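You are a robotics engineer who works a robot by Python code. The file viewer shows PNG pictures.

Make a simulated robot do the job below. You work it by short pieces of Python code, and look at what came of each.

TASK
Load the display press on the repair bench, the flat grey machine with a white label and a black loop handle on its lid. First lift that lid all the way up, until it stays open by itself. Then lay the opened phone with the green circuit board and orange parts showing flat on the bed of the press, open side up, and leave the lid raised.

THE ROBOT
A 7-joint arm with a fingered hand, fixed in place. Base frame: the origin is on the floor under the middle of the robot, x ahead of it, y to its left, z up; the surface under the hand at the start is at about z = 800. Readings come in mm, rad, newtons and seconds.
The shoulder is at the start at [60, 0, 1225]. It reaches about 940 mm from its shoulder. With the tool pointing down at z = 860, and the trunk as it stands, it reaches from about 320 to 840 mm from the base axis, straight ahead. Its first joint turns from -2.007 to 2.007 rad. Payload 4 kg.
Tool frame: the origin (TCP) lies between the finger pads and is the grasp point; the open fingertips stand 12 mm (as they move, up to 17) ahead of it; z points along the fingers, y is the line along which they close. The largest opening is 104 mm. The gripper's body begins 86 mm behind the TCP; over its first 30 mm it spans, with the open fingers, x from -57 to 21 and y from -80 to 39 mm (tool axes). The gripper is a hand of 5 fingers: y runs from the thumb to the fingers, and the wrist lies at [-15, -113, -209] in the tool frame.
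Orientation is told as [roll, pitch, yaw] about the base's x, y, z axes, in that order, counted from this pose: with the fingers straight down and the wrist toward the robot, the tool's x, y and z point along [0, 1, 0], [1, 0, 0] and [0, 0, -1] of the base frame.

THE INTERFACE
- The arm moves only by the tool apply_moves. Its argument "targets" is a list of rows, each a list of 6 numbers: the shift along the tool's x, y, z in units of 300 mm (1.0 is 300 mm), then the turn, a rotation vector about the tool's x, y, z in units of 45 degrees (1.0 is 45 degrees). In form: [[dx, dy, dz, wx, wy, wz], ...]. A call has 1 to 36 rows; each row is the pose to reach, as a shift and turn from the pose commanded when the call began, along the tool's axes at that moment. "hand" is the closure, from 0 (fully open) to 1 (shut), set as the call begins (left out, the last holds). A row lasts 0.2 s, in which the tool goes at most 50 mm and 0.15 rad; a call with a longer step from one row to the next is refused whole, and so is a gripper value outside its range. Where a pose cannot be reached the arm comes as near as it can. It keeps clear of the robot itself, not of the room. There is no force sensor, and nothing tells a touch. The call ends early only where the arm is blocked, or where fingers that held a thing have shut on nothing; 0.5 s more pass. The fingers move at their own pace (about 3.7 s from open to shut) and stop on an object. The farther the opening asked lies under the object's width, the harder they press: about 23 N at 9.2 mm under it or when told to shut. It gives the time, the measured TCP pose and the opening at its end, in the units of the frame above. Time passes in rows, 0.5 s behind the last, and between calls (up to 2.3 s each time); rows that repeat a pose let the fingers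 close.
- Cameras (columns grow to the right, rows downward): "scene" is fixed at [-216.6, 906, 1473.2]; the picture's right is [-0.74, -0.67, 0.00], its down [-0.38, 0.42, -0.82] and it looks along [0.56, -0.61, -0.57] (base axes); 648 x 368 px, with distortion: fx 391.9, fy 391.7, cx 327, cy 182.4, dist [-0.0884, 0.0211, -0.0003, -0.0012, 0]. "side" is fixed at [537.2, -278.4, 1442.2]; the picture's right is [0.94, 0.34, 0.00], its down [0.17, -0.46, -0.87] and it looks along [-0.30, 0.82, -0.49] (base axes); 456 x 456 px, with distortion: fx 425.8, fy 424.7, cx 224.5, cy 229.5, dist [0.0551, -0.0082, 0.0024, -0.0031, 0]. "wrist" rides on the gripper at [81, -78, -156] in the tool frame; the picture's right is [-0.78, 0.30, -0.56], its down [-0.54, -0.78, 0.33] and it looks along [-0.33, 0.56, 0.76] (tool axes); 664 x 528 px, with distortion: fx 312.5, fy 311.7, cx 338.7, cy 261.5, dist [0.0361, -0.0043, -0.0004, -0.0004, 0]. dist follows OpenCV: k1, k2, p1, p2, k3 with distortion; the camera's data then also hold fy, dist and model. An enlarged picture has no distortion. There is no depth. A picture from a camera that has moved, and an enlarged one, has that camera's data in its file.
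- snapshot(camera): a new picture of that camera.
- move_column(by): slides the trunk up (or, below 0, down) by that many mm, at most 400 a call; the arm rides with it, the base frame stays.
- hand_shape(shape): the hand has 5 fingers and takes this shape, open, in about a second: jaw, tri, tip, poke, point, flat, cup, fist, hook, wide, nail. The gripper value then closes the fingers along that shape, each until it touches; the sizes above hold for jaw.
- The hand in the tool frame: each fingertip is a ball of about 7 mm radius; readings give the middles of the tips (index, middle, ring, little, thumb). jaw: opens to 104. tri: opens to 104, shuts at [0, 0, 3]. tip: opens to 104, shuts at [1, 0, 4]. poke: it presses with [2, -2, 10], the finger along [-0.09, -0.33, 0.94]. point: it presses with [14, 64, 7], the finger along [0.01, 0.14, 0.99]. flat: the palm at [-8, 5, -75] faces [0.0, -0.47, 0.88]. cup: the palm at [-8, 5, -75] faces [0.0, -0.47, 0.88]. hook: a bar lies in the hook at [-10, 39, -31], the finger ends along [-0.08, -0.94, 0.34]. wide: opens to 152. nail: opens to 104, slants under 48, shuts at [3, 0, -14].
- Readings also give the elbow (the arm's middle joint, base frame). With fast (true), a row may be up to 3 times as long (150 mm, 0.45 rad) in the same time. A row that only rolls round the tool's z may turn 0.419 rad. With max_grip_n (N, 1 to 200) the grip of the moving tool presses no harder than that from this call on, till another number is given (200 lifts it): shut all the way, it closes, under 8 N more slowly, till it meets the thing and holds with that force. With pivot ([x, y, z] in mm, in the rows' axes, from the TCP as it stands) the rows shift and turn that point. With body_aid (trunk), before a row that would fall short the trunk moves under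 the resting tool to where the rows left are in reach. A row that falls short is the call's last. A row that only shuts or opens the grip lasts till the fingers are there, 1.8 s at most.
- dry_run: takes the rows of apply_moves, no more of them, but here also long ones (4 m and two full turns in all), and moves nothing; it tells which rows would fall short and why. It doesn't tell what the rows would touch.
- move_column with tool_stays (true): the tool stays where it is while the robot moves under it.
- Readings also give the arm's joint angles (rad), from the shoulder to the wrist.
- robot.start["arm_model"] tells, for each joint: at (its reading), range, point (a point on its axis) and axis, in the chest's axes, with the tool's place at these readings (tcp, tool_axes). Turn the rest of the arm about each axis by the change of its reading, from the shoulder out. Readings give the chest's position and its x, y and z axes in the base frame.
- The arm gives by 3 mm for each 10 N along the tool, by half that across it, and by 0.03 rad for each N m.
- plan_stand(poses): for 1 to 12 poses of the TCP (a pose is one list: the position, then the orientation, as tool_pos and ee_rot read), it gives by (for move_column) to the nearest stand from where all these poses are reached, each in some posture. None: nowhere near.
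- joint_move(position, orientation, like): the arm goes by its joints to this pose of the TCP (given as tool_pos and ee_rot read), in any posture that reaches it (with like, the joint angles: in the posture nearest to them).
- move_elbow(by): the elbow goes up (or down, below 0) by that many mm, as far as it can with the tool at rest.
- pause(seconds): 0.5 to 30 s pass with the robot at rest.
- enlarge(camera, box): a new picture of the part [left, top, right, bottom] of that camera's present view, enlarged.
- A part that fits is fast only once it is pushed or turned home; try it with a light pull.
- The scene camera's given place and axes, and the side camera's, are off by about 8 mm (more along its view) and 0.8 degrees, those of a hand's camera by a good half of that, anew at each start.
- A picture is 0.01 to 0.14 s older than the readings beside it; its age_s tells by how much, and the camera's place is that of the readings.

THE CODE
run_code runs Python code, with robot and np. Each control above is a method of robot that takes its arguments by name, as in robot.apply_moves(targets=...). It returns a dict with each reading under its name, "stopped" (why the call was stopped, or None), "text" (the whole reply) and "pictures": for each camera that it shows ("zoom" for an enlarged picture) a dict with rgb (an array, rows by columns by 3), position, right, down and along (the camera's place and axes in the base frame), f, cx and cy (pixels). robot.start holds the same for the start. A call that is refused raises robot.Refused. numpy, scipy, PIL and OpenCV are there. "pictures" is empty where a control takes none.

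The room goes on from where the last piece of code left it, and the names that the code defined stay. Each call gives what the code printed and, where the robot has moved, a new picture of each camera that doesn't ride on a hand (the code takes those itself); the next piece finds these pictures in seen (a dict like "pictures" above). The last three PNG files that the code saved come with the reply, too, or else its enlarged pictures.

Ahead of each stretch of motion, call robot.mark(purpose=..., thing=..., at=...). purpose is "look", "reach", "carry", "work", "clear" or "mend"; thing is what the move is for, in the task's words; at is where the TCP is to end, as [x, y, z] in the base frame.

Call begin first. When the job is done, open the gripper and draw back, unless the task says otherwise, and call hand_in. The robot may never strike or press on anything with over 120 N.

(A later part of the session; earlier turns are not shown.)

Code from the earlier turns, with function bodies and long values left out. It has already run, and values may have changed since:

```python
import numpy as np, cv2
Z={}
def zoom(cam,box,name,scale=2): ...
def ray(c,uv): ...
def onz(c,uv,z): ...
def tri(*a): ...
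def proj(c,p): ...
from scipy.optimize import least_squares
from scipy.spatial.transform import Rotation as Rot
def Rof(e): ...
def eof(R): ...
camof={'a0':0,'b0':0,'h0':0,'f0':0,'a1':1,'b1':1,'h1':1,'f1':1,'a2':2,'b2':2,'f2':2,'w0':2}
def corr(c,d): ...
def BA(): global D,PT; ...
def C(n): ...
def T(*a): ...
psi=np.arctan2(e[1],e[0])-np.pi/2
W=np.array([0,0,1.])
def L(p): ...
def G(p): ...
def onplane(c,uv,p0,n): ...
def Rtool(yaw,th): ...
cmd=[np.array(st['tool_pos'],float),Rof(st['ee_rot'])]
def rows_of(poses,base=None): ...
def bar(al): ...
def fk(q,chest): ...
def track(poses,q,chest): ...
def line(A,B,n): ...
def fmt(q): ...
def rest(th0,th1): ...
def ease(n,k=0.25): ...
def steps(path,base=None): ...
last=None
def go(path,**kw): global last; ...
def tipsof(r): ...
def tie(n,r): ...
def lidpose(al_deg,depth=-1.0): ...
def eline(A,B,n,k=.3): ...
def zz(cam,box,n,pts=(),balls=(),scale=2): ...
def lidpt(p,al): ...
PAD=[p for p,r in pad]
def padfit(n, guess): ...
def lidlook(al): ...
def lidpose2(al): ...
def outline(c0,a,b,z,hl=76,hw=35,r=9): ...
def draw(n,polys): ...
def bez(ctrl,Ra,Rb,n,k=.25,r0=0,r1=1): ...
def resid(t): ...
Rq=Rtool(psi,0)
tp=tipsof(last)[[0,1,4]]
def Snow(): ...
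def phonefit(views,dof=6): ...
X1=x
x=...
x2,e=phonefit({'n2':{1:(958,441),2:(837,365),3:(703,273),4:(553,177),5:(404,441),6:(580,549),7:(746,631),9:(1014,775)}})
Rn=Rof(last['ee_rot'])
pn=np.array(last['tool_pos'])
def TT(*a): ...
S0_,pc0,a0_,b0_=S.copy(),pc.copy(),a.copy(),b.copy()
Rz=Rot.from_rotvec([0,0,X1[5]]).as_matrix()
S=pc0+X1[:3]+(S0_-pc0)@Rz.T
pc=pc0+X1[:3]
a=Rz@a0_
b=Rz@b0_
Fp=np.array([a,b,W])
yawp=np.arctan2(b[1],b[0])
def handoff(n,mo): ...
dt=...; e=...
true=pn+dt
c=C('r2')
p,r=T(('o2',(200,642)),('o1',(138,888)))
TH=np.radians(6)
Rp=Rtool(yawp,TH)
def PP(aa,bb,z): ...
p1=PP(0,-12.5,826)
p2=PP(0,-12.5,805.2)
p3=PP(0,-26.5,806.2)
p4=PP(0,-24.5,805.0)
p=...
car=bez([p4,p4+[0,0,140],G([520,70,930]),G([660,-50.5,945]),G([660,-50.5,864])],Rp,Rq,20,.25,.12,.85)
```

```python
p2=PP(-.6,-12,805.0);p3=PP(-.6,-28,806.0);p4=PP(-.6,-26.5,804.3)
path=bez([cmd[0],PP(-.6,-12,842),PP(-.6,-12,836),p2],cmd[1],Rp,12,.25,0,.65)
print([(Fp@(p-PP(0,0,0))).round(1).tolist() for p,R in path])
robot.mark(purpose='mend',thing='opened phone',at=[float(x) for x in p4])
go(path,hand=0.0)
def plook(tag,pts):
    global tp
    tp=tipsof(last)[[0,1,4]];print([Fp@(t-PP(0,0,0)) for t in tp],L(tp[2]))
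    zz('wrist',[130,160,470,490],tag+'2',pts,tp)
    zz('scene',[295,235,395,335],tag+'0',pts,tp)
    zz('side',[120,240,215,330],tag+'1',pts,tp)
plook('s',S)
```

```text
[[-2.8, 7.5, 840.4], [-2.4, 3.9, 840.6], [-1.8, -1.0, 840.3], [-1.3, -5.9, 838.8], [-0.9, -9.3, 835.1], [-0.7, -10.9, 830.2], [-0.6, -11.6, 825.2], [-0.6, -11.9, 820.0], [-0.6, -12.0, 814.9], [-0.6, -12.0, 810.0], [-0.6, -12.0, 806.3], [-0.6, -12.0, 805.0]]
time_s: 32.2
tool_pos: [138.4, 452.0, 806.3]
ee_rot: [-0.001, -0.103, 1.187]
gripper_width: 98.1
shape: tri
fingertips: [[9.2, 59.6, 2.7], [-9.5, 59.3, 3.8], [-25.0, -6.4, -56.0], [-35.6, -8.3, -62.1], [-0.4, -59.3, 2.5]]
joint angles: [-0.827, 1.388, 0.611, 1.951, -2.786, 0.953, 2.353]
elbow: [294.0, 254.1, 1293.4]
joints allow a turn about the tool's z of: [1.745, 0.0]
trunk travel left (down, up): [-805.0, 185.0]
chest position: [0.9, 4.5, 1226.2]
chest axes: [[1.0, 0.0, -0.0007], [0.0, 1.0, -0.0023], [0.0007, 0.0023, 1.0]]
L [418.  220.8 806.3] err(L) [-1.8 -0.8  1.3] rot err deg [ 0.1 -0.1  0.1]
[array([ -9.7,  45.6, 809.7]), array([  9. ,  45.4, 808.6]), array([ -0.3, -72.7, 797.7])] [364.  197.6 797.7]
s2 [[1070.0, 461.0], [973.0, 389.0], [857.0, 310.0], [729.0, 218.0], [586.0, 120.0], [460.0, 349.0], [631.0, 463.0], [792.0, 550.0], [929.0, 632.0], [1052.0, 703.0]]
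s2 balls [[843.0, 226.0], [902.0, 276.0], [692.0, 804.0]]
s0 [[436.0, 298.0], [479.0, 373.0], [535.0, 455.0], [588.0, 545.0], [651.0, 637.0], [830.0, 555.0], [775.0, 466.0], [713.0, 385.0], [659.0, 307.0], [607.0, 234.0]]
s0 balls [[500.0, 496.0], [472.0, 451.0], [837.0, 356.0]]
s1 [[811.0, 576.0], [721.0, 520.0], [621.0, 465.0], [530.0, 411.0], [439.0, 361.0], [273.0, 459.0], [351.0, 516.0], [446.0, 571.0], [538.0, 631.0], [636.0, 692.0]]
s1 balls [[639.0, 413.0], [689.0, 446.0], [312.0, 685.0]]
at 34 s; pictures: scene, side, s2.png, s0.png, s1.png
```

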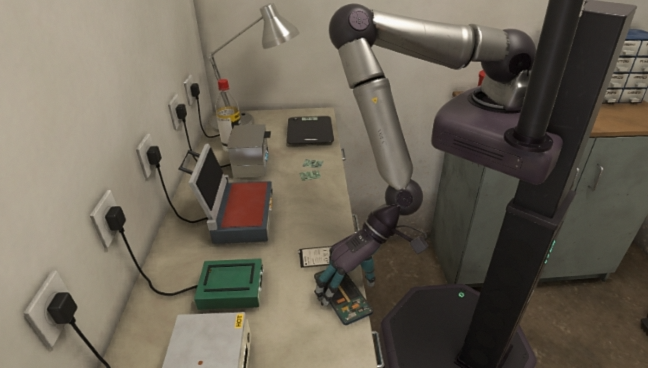

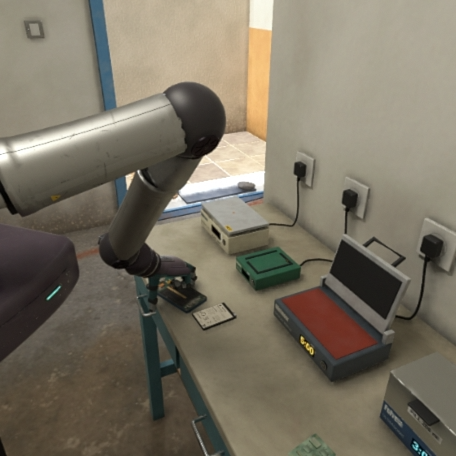

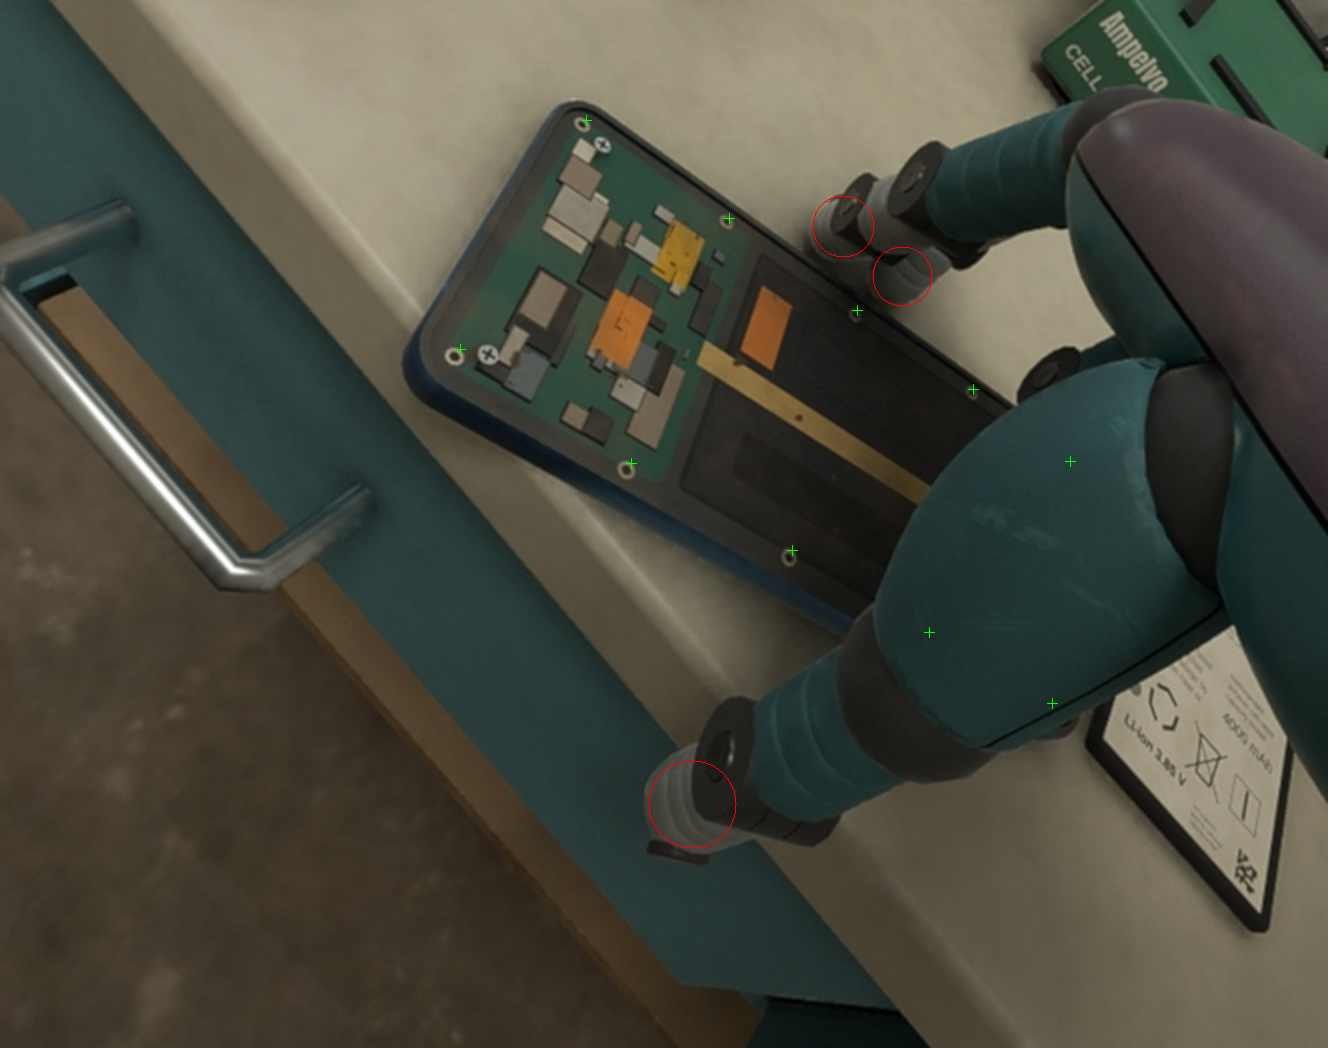

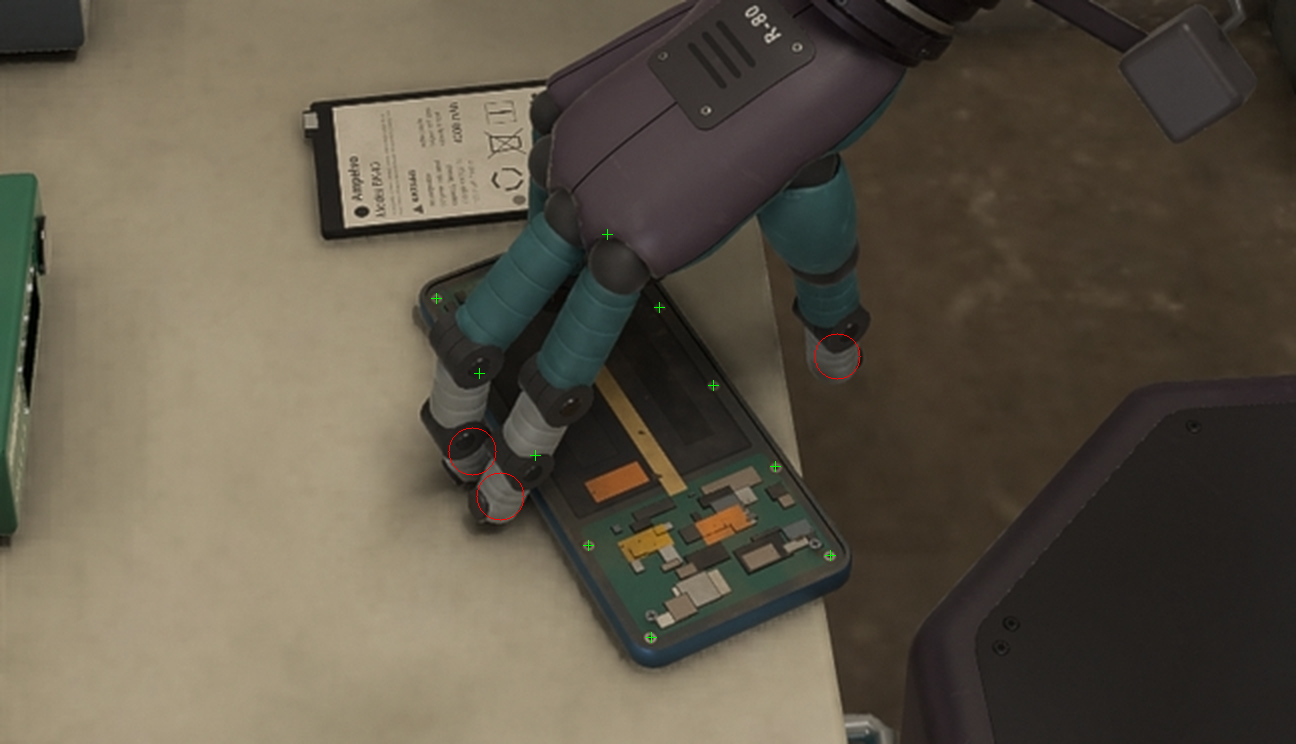

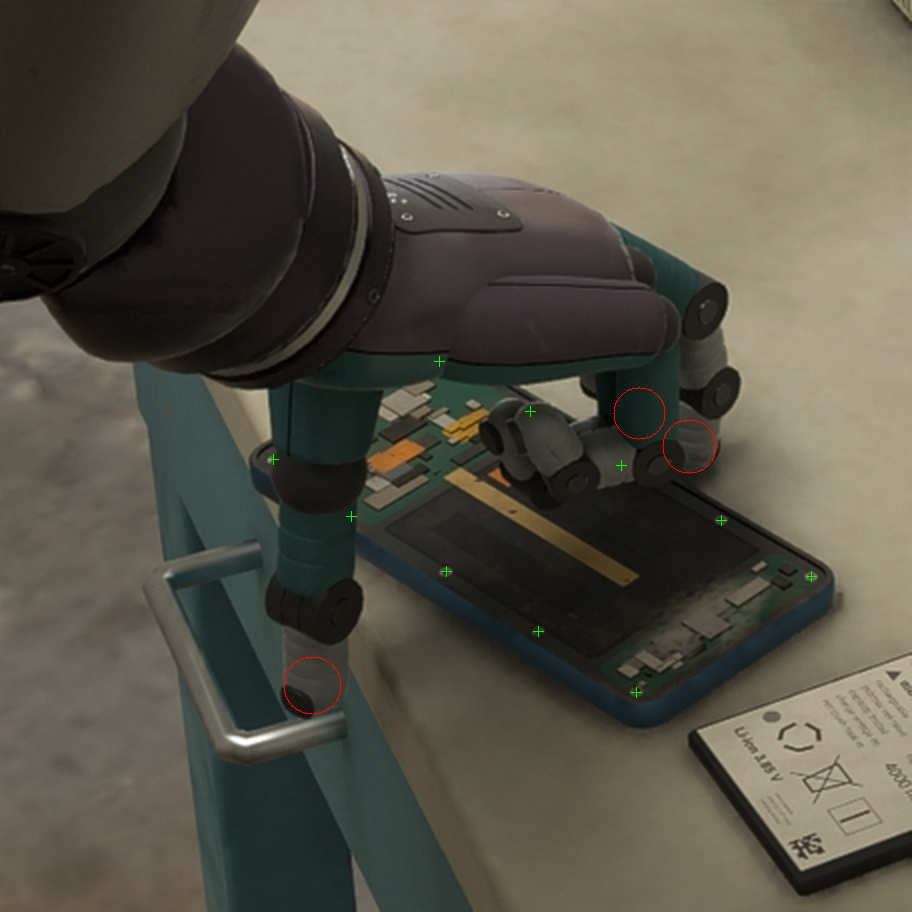

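```python
dt,e=handoff('s2',{1:(972,392),2:(855,314),3:(727,222),4:(582,124),5:(455,356),6:(626,469),7:(789,557)})
true=np.array(last['tool_pos'])+dt;print('true-cmd',Fp@(true-cmd[0]),e)
p3=PP(-.6,-28,805.5)
path=eline(cmd,(p3,Rp),6,.2)
car=bez([p4,p4+[0,0,140],G([520,70,930]),G([660,-50.5,945]),G([660,-50.5,864])],Rp,Rq,20,.25,.12,.85)
d=robot.dry_run(targets=rows_of(path+[(p4,Rp)]+car))['text'];print(d)
if d.startswith('every'):
    robot.mark(purpose='mend',thing='opened phone',at=[float(x) for x in p4])
    go(path,hand=0.275);plook('t',S-24*b)
```

```text
true-cmd [ 0.3 -0.5  1.2] 1.159179777202553
every row is in reach
fingertips at the last pose, as now bent (base frame): [[537.0, 480.0, 861.0], [549.0, 467.0, 860.0], [514.0, 409.0, 920.0], [521.0, 401.0, 926.0], [460.0, 390.0, 862.0]]
time_s: 37.7
tool_pos: [132.2, 438.6, 806.1]
ee_rot: [-0.001, -0.105, 1.188]
gripper_width: 75.3
shape: tri
fingertips: [[8.7, 44.4, 3.9], [-8.7, 46.1, 2.6], [-24.0, -7.4, -55.2], [-35.6, -8.3, -62.1], [-0.4, -44.3, 3.9]]
joint angles: [-0.819, 1.395, 0.611, 1.997, -2.808, 1.0, 2.368]
elbow: [295.5, 251.5, 1289.7]
joints allow a turn about the tool's z of: [1.571, 0.0]
trunk travel left (down, up): [-805.0, 185.0]
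chest position: [1.0, 4.3, 1226.2]
chest axes: [[1.0, 0.0, -0.0008], [0.0, 1.0, -0.0021], [0.0008, 0.0021, 1.0]]
L [404.1 215.7 806.1] err(L) [-1.   0.4  0.6] rot err deg [-0.  -0.1  0. ]
[array([-10. ,  15.8, 806.9]), array([  7.4,  17.4, 808.4]), array([ -1. , -72.4, 797.6])] [364.1 198.3 797.6]
t2 [[1070.0, 495.0], [971.0, 423.0], [852.0, 344.0], [721.0, 251.0], [572.0, 152.0], [438.0, 397.0], [617.0, 512.0], [784.0, 598.0], [926.0, 680.0], [1052.0, 751.0]]
t2 balls [[823.0, 282.0], [889.0, 317.0], [719.0, 711.0]]
t0 [[507.0, 271.0], [551.0, 345.0], [608.0, 426.0], [664.0, 513.0], [728.0, 603.0], [903.0, 523.0], [847.0, 436.0], [783.0, 356.0], [728.0, 280.0], [674.0, 209.0]]
t0 balls [[593.0, 465.0], [561.0, 421.0], [837.0, 359.0]]
t1 [[742.0, 622.0], [652.0, 564.0], [552.0, 508.0], [461.0, 452.0], [370.0, 400.0], [198.0, 502.0], [276.0, 561.0], [371.0, 617.0], [463.0, 678.0], [562.0, 742.0]]
t1 balls [[554.0, 473.0], [605.0, 494.0], [311.0, 684.0]]
at 38 s; pictures: scene, side, t2.png, t0.png, t1.png
```

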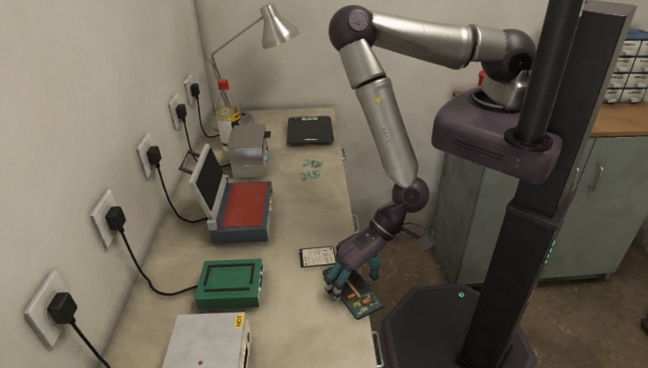

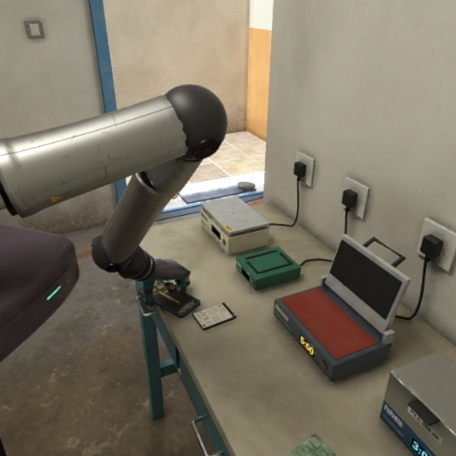

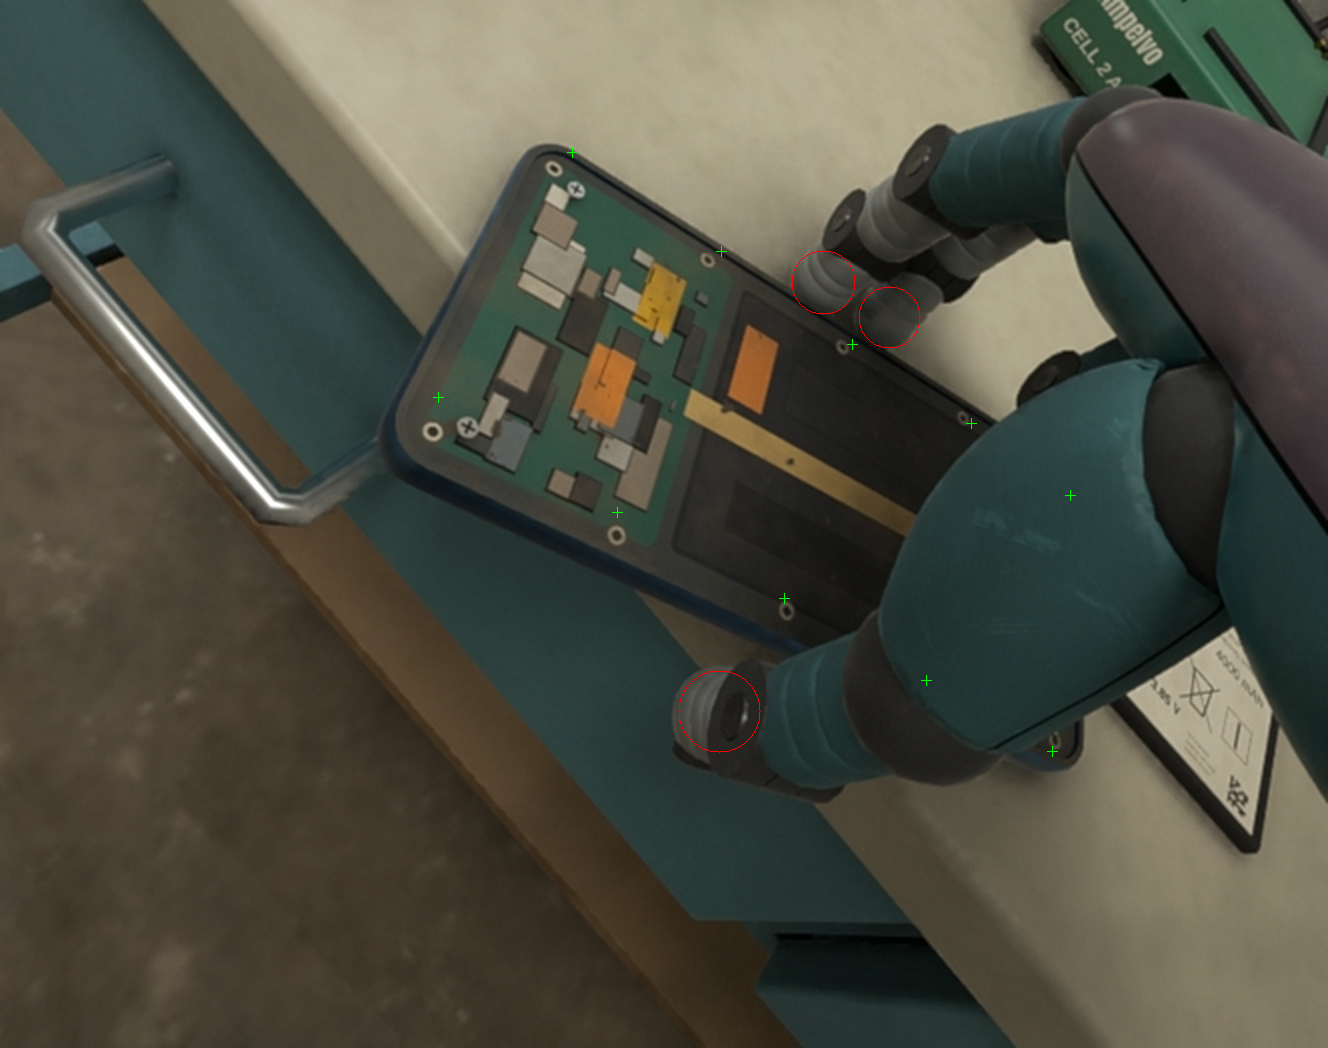

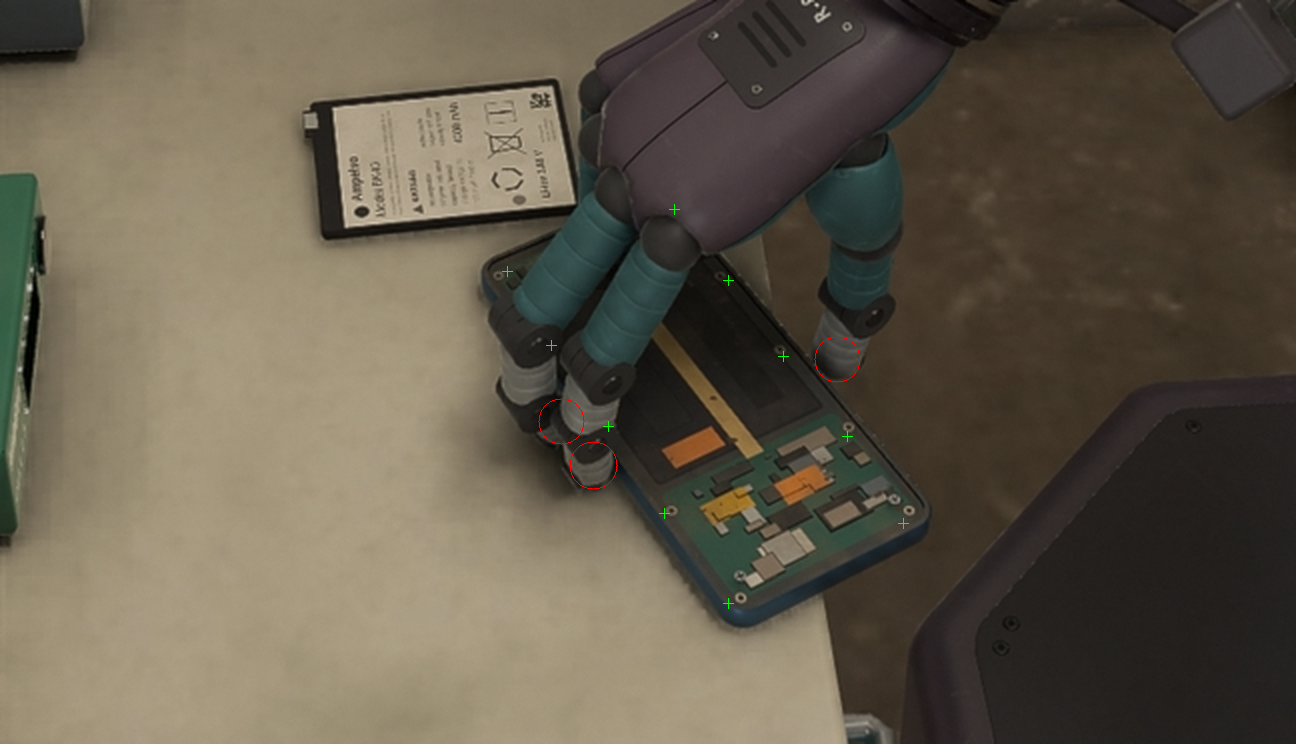

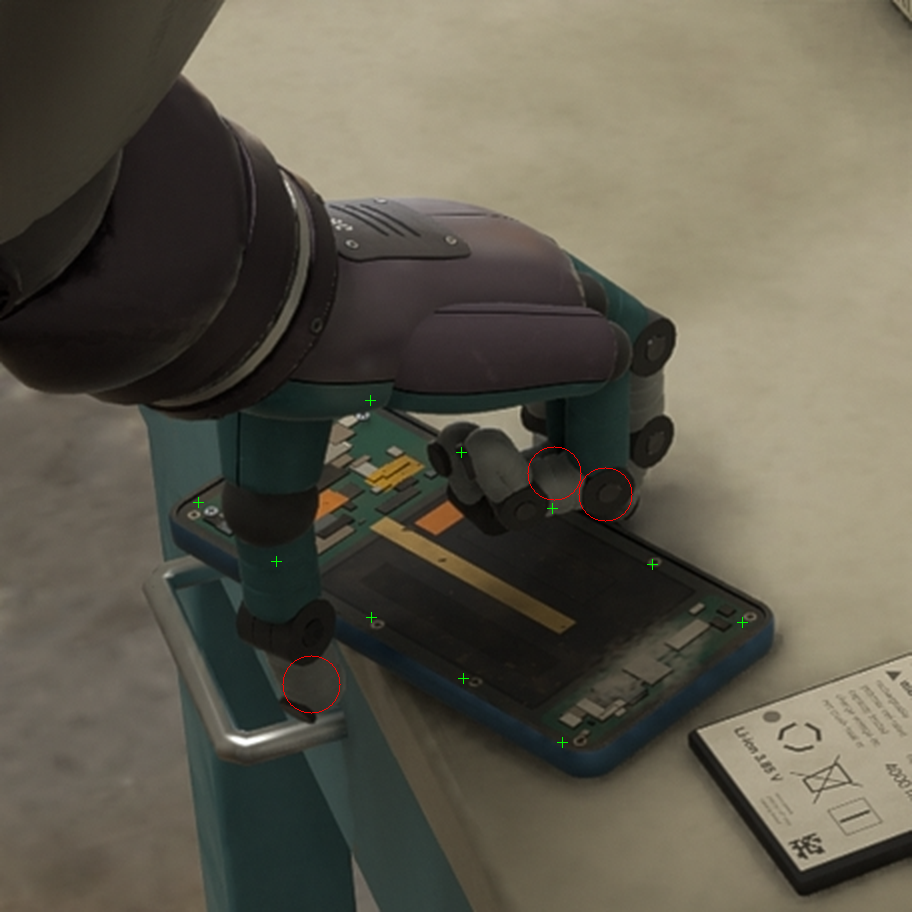

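```python
x,e=phonefit({'t0':{0:(498,275),3:(671,510),4:(741,597),5:(909,510),6:(848,427),7:(780,349),8:(720,276)},'t1':{0:(751,617),1:(656,563),5:(194,514),7:(378,624),8:(475,681),9:(579,741)}})
print('phone',Fp@x[:3],np.degrees(x[3:]),e,L(pc+x[:3]));X2=x
S2=pc+x[:3]+(S-pc)@Rot.from_rotvec([0,0,x[5]]).as_matrix().T
mo={1:(963,417),2:(843,347),3:(708,260),4:(554,168),5:(433,431),6:(617,535),7:(786,610),9:(1055,740)}
s=least_squares(lambda t:np.concatenate([proj(C('t2'),S2[i]-t)[0]-uv for i,uv in mo.items()]),np.zeros(3))
true=np.array(last['tool_pos'])+s.x;print('true',Fp@(true-PP(0,0,0)),'true-cmd',Fp@(true-cmd[0]),np.abs(s.fun).max())
print('thumb',L(true+Rp@[0,-45,2.7]),'fingers',Fp@(true+Rp@[0,44.5,3.6]-PP(0,0,0)))
# clearance of the carried phone over the green tester and the press
p4=PP(-.6,-27,804.0)
Rq=Rtool(psi,0)
car=bez([p4,p4+[0,0,150],G([480,110,930]),G([655,-50.5,950]),G([660,-50.5,878])],Rp,Rq,16,.25,.1,.85)
print(steps(car,(p4,Rp)))
for p,R in car:
    cs=np.array([L(p+R@[sx*75,sy*42,13]) for sx in(-1,1) for sy in(-1,1)]);print(L(p).round(),'umax',cs[:,0].max().round(),'zmin',cs[:,2].min().round())
print('green',[L(T(('S0',a_),('S1',b_))[0]) for a_,b_ in [((261,259),(250,280)),((258,297),(235,259))]])
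```

```text
phone [  1.5 -24.6  -0.1] [-0.   0.1  2.9] 0.31436213594558027 [409.1 214.7 807.1]
true [ -0.1 -28.3 807.2] true-cmd [ 0.5 -0.3  1.7] 2.011004767993427
thumb [364.1 197.4 799.8] fingers [ -0.1  16.4 808.3]
(np.float64(34.986132628051976), 0.04207732413952276)
[406. 216. 811.] umax 475.0 zmin 794.0
[407. 214. 830.] umax 476.0 zmin 813.0
[411. 208. 858.] umax 480.0 zmin 841.0
[423. 194. 887.] umax 489.0 zmin 870.0
[441. 172. 907.] umax 505.0 zmin 890.0
[462. 147. 919.] umax 524.0 zmin 903.0
[485. 121. 926.] umax 544.0 zmin 910.0
[509.  96. 930.] umax 565.0 zmin 914.0
[533.  71. 931.] umax 586.0 zmin 916.0
[558.  46. 930.] umax 608.0 zmin 916.0
[582.  21. 928.] umax 629.0 zmin 914.0
[607.  -3. 923.] umax 651.0 zmin 909.0
[631. -26. 914.] umax 673.0 zmin 901.0
[650. -43. 900.] umax 692.0 zmin 887.0
[659. -50. 885.] umax 701.0 zmin 872.0
[660. -50. 878.] umax 702.0 zmin 865.0
green [array([600.5, 151.5, 840.6]), array([604.5, 252.4, 836.5])]
at 38 s; pictures: none, as the robot has not moved
```

```python
Rn=Rof(last['ee_rot'])
for n,uv,xx in [('t1',(655,347),-19),('t1',(655,441),-18),('t0',(534,341),0),('t0',(612,384),19)]:
    print(n,uv,Rn.T@(onplane(C(n),uv,true+Rn[:,0]*xx,Rn[:,0])-true))
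print('pad at 104.3',[L(lidpt(p,13.3)) for p in PAD])
Sb=(S-pc)@Fp.T   # screws in the phone's own frame
def camtool(n,r):
    c=dict(C(n));R=Rof(r['ee_rot']);c['position']=R.T@(c['position']-r['tool_pos'])
    for k in('right','down','along'): c[k]=R.T@c[k]
    return c
CT=camtool('t2',last)
B0=np.diag([-1.,1,-1])
def inhand(mo):
    f=lambda x:np.concatenate([proj(CT,x[:3]+Rot.from_rotvec(x[3:]).as_matrix()@B0@Sb[i])[0]-uv for i,uv in mo.items()])
    s=least_squares(f,np.zeros(6));return s.x,np.abs(s.fun).max()
def follow(imA,moA,imB):
    gA,gB=[cv2.cvtColor(i,cv2.COLOR_RGB2GRAY) for i in(imA,imB)]
    m=np.zeros(gA.shape,np.uint8);cv2.fillConvexPoly(m,cv2.convexHull(np.array([moA[i] for i in(2,3,4,5,6,7)],np.int32)),255);m=cv2.dilate(m,np.ones((15,15),np.uint8))
    sf=cv2.SIFT_create(contrastThreshold=.015);k1,d1=sf.detectAndCompute(gA,m);k2,d2=sf.detectAndCompute(gB,cv2.dilate(m,np.ones((201,201),np.uint8)))
    ms=[x for x,y in cv2.BFMatcher().knnMatch(d1,d2,k=2) if x.distance<.75*y.distance]
    H,inl=cv2.findHomography(np.float32([k1[x.queryIdx].pt for x in ms]),np.float32([k2[x.trainIdx].pt for x in ms]),cv2.RANSAC,2.0)
    hp=lambda uv:cv2.perspectiveTransform(np.float32([[uv]]),H)[0,0].astype(float)
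    return {i:hp(uv) for i,uv in moA.items()},hp,int(inl.sum())
moT={i:np.array(uv,float) for i,uv in mo.items() if i!=9}
import time;t=time.time()
for n in('n2','s2'):
    m2,hp,k=follow(Z['t2']['rgb'],moT,Z[n]['rgb']);x,e=inhand(m2);print(n,k,{i:v.round().tolist() for i,v in m2.items()},x[:3],np.degrees(x[3:]),e)
x,e=inhand(moT);print('t2',x[:3],np.degrees(x[3:]),e,time.time()-t)
```

```text
t1 (655, 347) [-19.   59.2 -41. ]
t1 (655, 441) [-18.   55.6 -12.4]
t0 (534, 341) [  0.   62.5 -42.7]
t0 (612, 384) [ 19.   47.2 -38.4]
pad at 104.3 [array([748.6,  33.7, 976.2]), array([ 748.4, -135.2,  977.3]), array([727.9,  32.9, 896.1]), array([ 728.1, -135.2,  896.8])]
n2 232 {1: [959.0, 441.0], 2: [838.0, 365.0], 3: [704.0, 273.0], 4: [553.0, 177.0], 5: [404.0, 441.0], 6: [579.0, 549.0], 7: [746.0, 630.0]} [-1.2  0.2  5.6] [-0.7 -0.4 -0.2] 0.762410150867197
s2 238 {1: [972.0, 393.0], 2: [855.0, 315.0], 3: [727.0, 222.0], 4: [583.0, 124.0], 5: [455.0, 355.0], 6: [626.0, 470.0], 7: [789.0, 558.0]} [-0.4 12.4  0.3] [ 5.6  0.  -0. ] 1.3242633187255706
t2 [-1.6  3.8  0.6] [ 5.6  0.3 -3.2] 0.6780749858545505 1.3629260063171387
at 38 s; pictures: none, as the robot has not moved
```

```python
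def wshot(n):
    zoom('wrist',[130,160,470,490],n);camof[n]=2;tie(n,last);return Z[n]['rgb']
def state(n):
    m,hp,k=follow(Z['t2']['rgb'],moT,Z[n]['rgb']);x,e=inhand(m);R=Rot.from_rotvec(x[3:]).as_matrix()
    zf=(x[:3]+R@[0,34,0])[2];zt=(x[:3]+R@[0,-34,0])[2]
    print(n,k,'pos',x[:3],'rot',np.degrees(x[3:]),'z at fingers %.2f at thumb %.2f'%(zf,zt),'px',m[2],m[7],round(e,1));return x,zf,zt,m
robot.mark(purpose='mend',thing='opened phone',at=[float(x) for x in p4])
go(eline(cmd,(p4,Rp),2)+[(p4,Rp)]*3,hand=0.47,max_grip_n=6)
wshot('u2');xu,zfu,ztu,mu=state('u2')
ok=62<last['gripper_width']<71 and zfu<3.8 and abs(xu[1])<2.5
if ok:
    robot.mark(purpose='carry',thing='opened phone',at=[float(x) for x in G([655,-50.5,864.5])])
    lift=bez([p4,p4+[0,0,20],p4+[0,0,24]+3*b,p4+[0,0,25]+18*b],Rp,Rp,5,.35)
    go(lift)
    wshot('v2');xv,zfv,ztv,mv=state('v2')
    ok=last['gripper_width']>61 and zfv<4.0 and np.linalg.norm(mv[2]-mu[2])<4
    print('holds',ok)
    if ok:
        Rq=Rtool(psi+xv[5],0)
        end=G([655,-50.5,872])-Rq[:,0]*xv[0]
        car=bez([cmd[0],cmd[0]+G([15,0,110]),G([490,110,930]),end+G([-5,0,78]),end],Rp,Rq,15,.25,.05,.85)
        go(car);wshot('x2');xw,zfw,ztw,mw=state('x2')
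```

```text
time_s: 39.5
tool_pos: [133.6, 439.6, 806.7]
ee_rot: [-0.002, -0.11, 1.186]
gripper_width: 65.9
shape: tri
fingertips: [[9.0, 39.1, 4.3], [-9.2, 42.3, 3.6], [-25.0, -6.6, -63.3], [-37.6, -6.3, -70.7], [-0.4, -40.3, 2.7]]
joint angles: [-0.82, 1.398, 0.611, 1.993, -2.81, 1.002, 2.368]
elbow: [295.1, 250.1, 1282.6]
joints allow a turn about the tool's z of: [1.571, 0.0]
trunk travel left (down, up): [-805.0, 185.0]
chest position: [1.2, 2.6, 1225.7]
chest axes: [[1.0, 0.0, -0.0007], [0.0, 1.0, -0.0017], [0.0007, 0.0017, 1.0]]
L [405.8 215.4 806.7] err(L) [-0.2 -0.3  2.7] rot err deg [-0.3 -0.1  0.2]
u2 272 pos [-1.8  0.9  0.1] rot [ 5.8  0.1 -3.3] z at fingers 3.58 at thumb -3.31 px [840.8 357.8] [783.9 626. ] 0.7
time_s: 40.9
tool_pos: [140.0, 455.7, 829.8]
ee_rot: [0.001, -0.102, 1.186]
gripper_width: 65.9
shape: tri
fingertips: [[8.1, 39.3, 3.6], [-8.7, 41.2, 4.0], [-24.7, -4.6, -65.4], [-36.8, -6.2, -71.4], [-0.4, -40.3, 2.7]]
joint angles: [-0.817, 1.321, 0.637, 1.988, -2.737, 0.934, 2.33]
elbow: [290.7, 246.6, 1310.6]
joints allow a turn about the tool's z of: [1.745, -0.175]
trunk travel left (down, up): [-805.0, 185.0]
chest position: [0.7, 1.9, 1225.6]
chest axes: [[1.0, 0.0, -0.0008], [0.0, 1.0, -0.0023], [0.0008, 0.0023, 1.0]]
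L [421.7 222.3 829.8] err(L) [-0.8 -0.5  0.8] rot err deg [0.2 0.  0.2]
v2 284 pos [-2.   0.9  1.2] rot [ 5.3  1.2 -3.3] z at fingers 4.34 at thumb -1.87 px [839.3 359.2] [780.8 627.2] 0.7
holds False
at 41 s; pictures: scene, side, u2.png, v2.png
```

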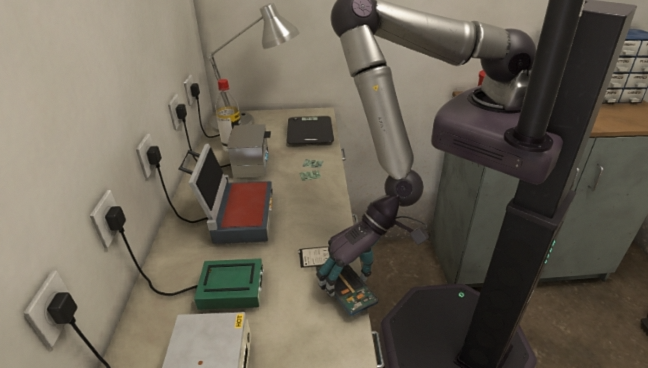

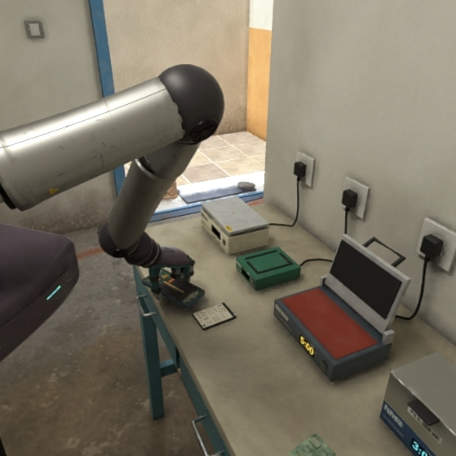

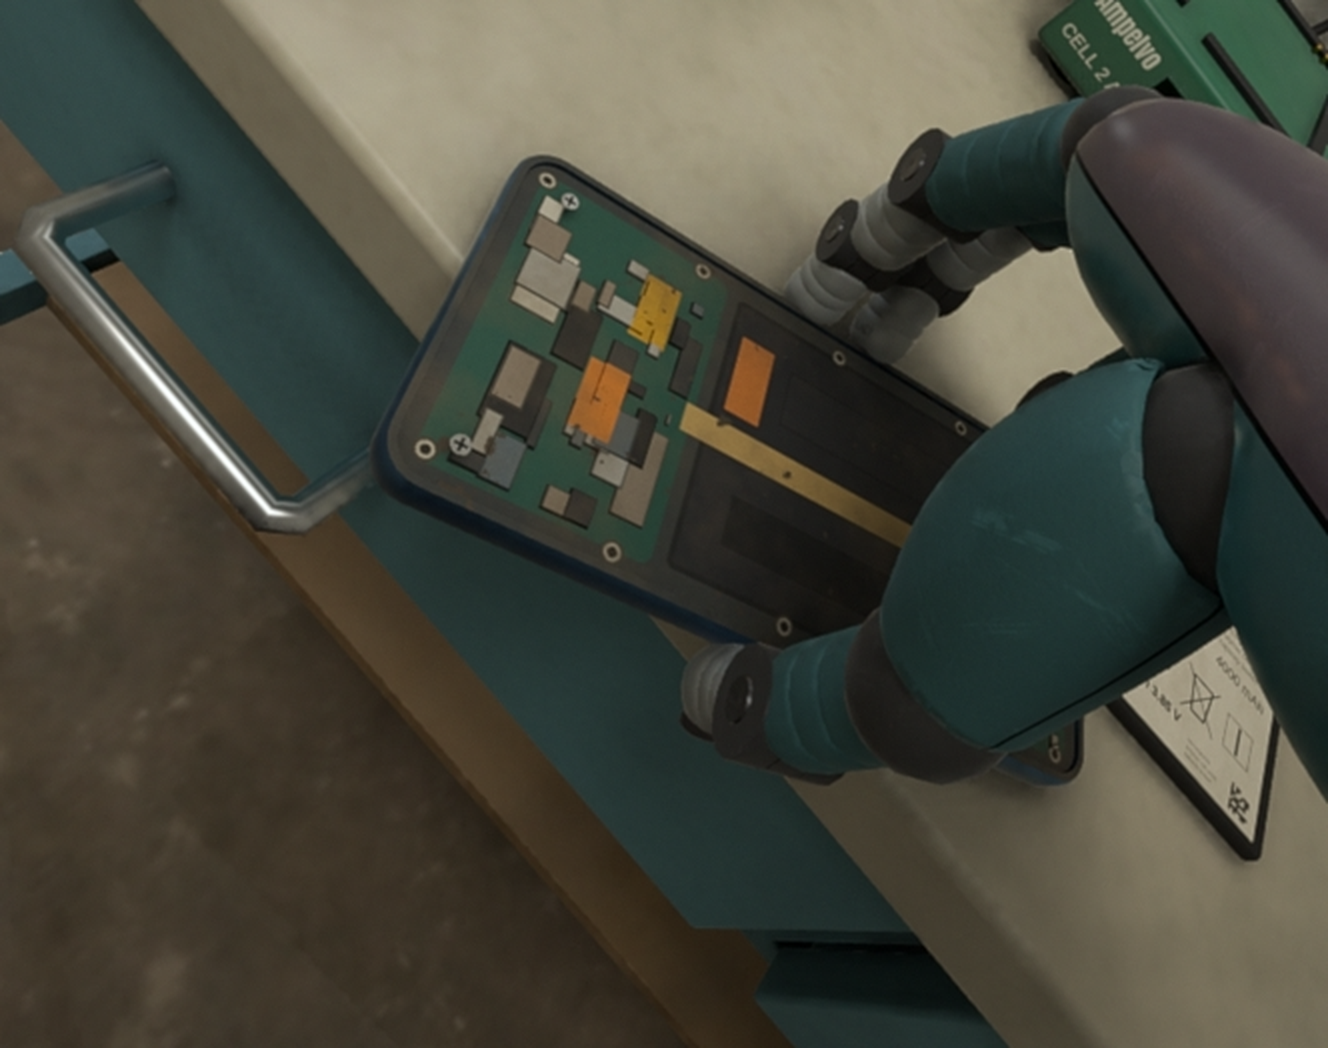

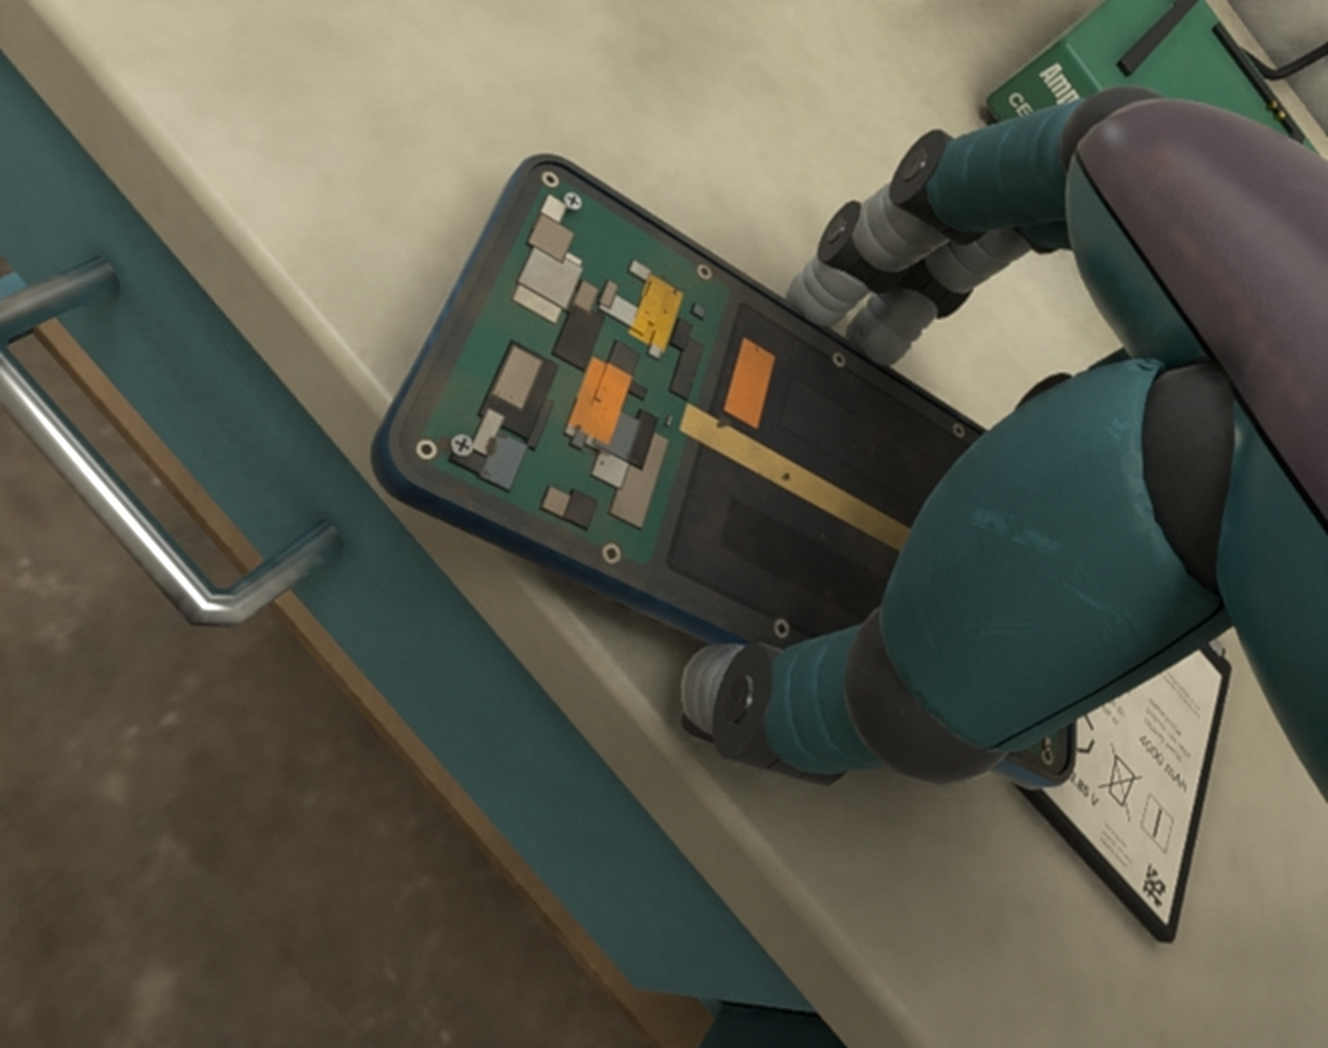

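```python
wshot('v3');xv3,zf3,zt3,mv3=state('v3')
ok=np.linalg.norm(mv3[2]-mv[2])<1.5 and np.linalg.norm(mv3[1]-mv[1])<2.5
print('still',ok)
if ok:
    Rq=Rtool(psi+xv3[5],0)
    end=G([655,-50.5,874])-Rq[:,0]*xv3[0]
    print('phone long axis at the end (press frame)',np.round(L(Rq@Rot.from_rotvec(xv3[3:]).as_matrix()[:,0]),3).tolist())
    car=bez([cmd[0],cmd[0]+G([15,0,100]),G([490,110,925]),end+G([-5,0,68]),end],Rp,Rq,15,.25,.05,.85)
    robot.mark(purpose='carry',thing='opened phone',at=[float(end[0]),float(end[1]),864.0])
    go(car);wshot('x2');xw,zfw,ztw,mw=state('x2')
    zz('scene',[185,140,295,250],'x0');zz('side',[260,215,420,385],'x1')
```

```text
v3 295 pos [-2.   0.9  1.2] rot [ 5.3  1.3 -3.3] z at fingers 4.35 at thumb -1.88 px [839.2 359.4] [780.7 627.3] 0.7
still True
phone long axis at the end (press frame) [0.001, 1.0, 0.026]
time_s: 44.4
tool_pos: [496.4, 429.6, 873.6]
ee_rot: [0.002, -0.001, 0.728]
gripper_width: 65.9
shape: tri
fingertips: [[8.1, 39.3, 3.6], [-8.7, 41.2, 4.0], [-24.7, -4.6, -65.4], [-36.8, -6.2, -71.4], [-0.4, -40.3, 2.7]]
joint angles: [-0.553, 1.133, 0.295, 1.484, -2.14, 0.216, 1.951]
elbow: [330.9, 163.0, 1374.2]
joints allow a turn about the tool's z of: [2.269, -2.094]
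trunk travel left (down, up): [-805.0, 185.0]
chest position: [2.1, 2.8, 1225.2]
chest axes: [[1.0, 0.0, -0.0018], [0.0, 1.0, -0.0021], [0.0018, 0.0021, 1.0]]
L [654.7 -48.7 873.6] err(L) [-0.4 -0.3 -0.4] rot err deg [-0.1  0.1  0.1]
x2 207 pos [-2.1  1.   1.4] rot [ 5.2  1.4 -3.3] z at fingers 4.43 at thumb -1.63 px [839.4 359.4] [780.1 626.8] 0.8
at 44 s; pictures: scene, side, x2.png, x0.png, x1.png
```

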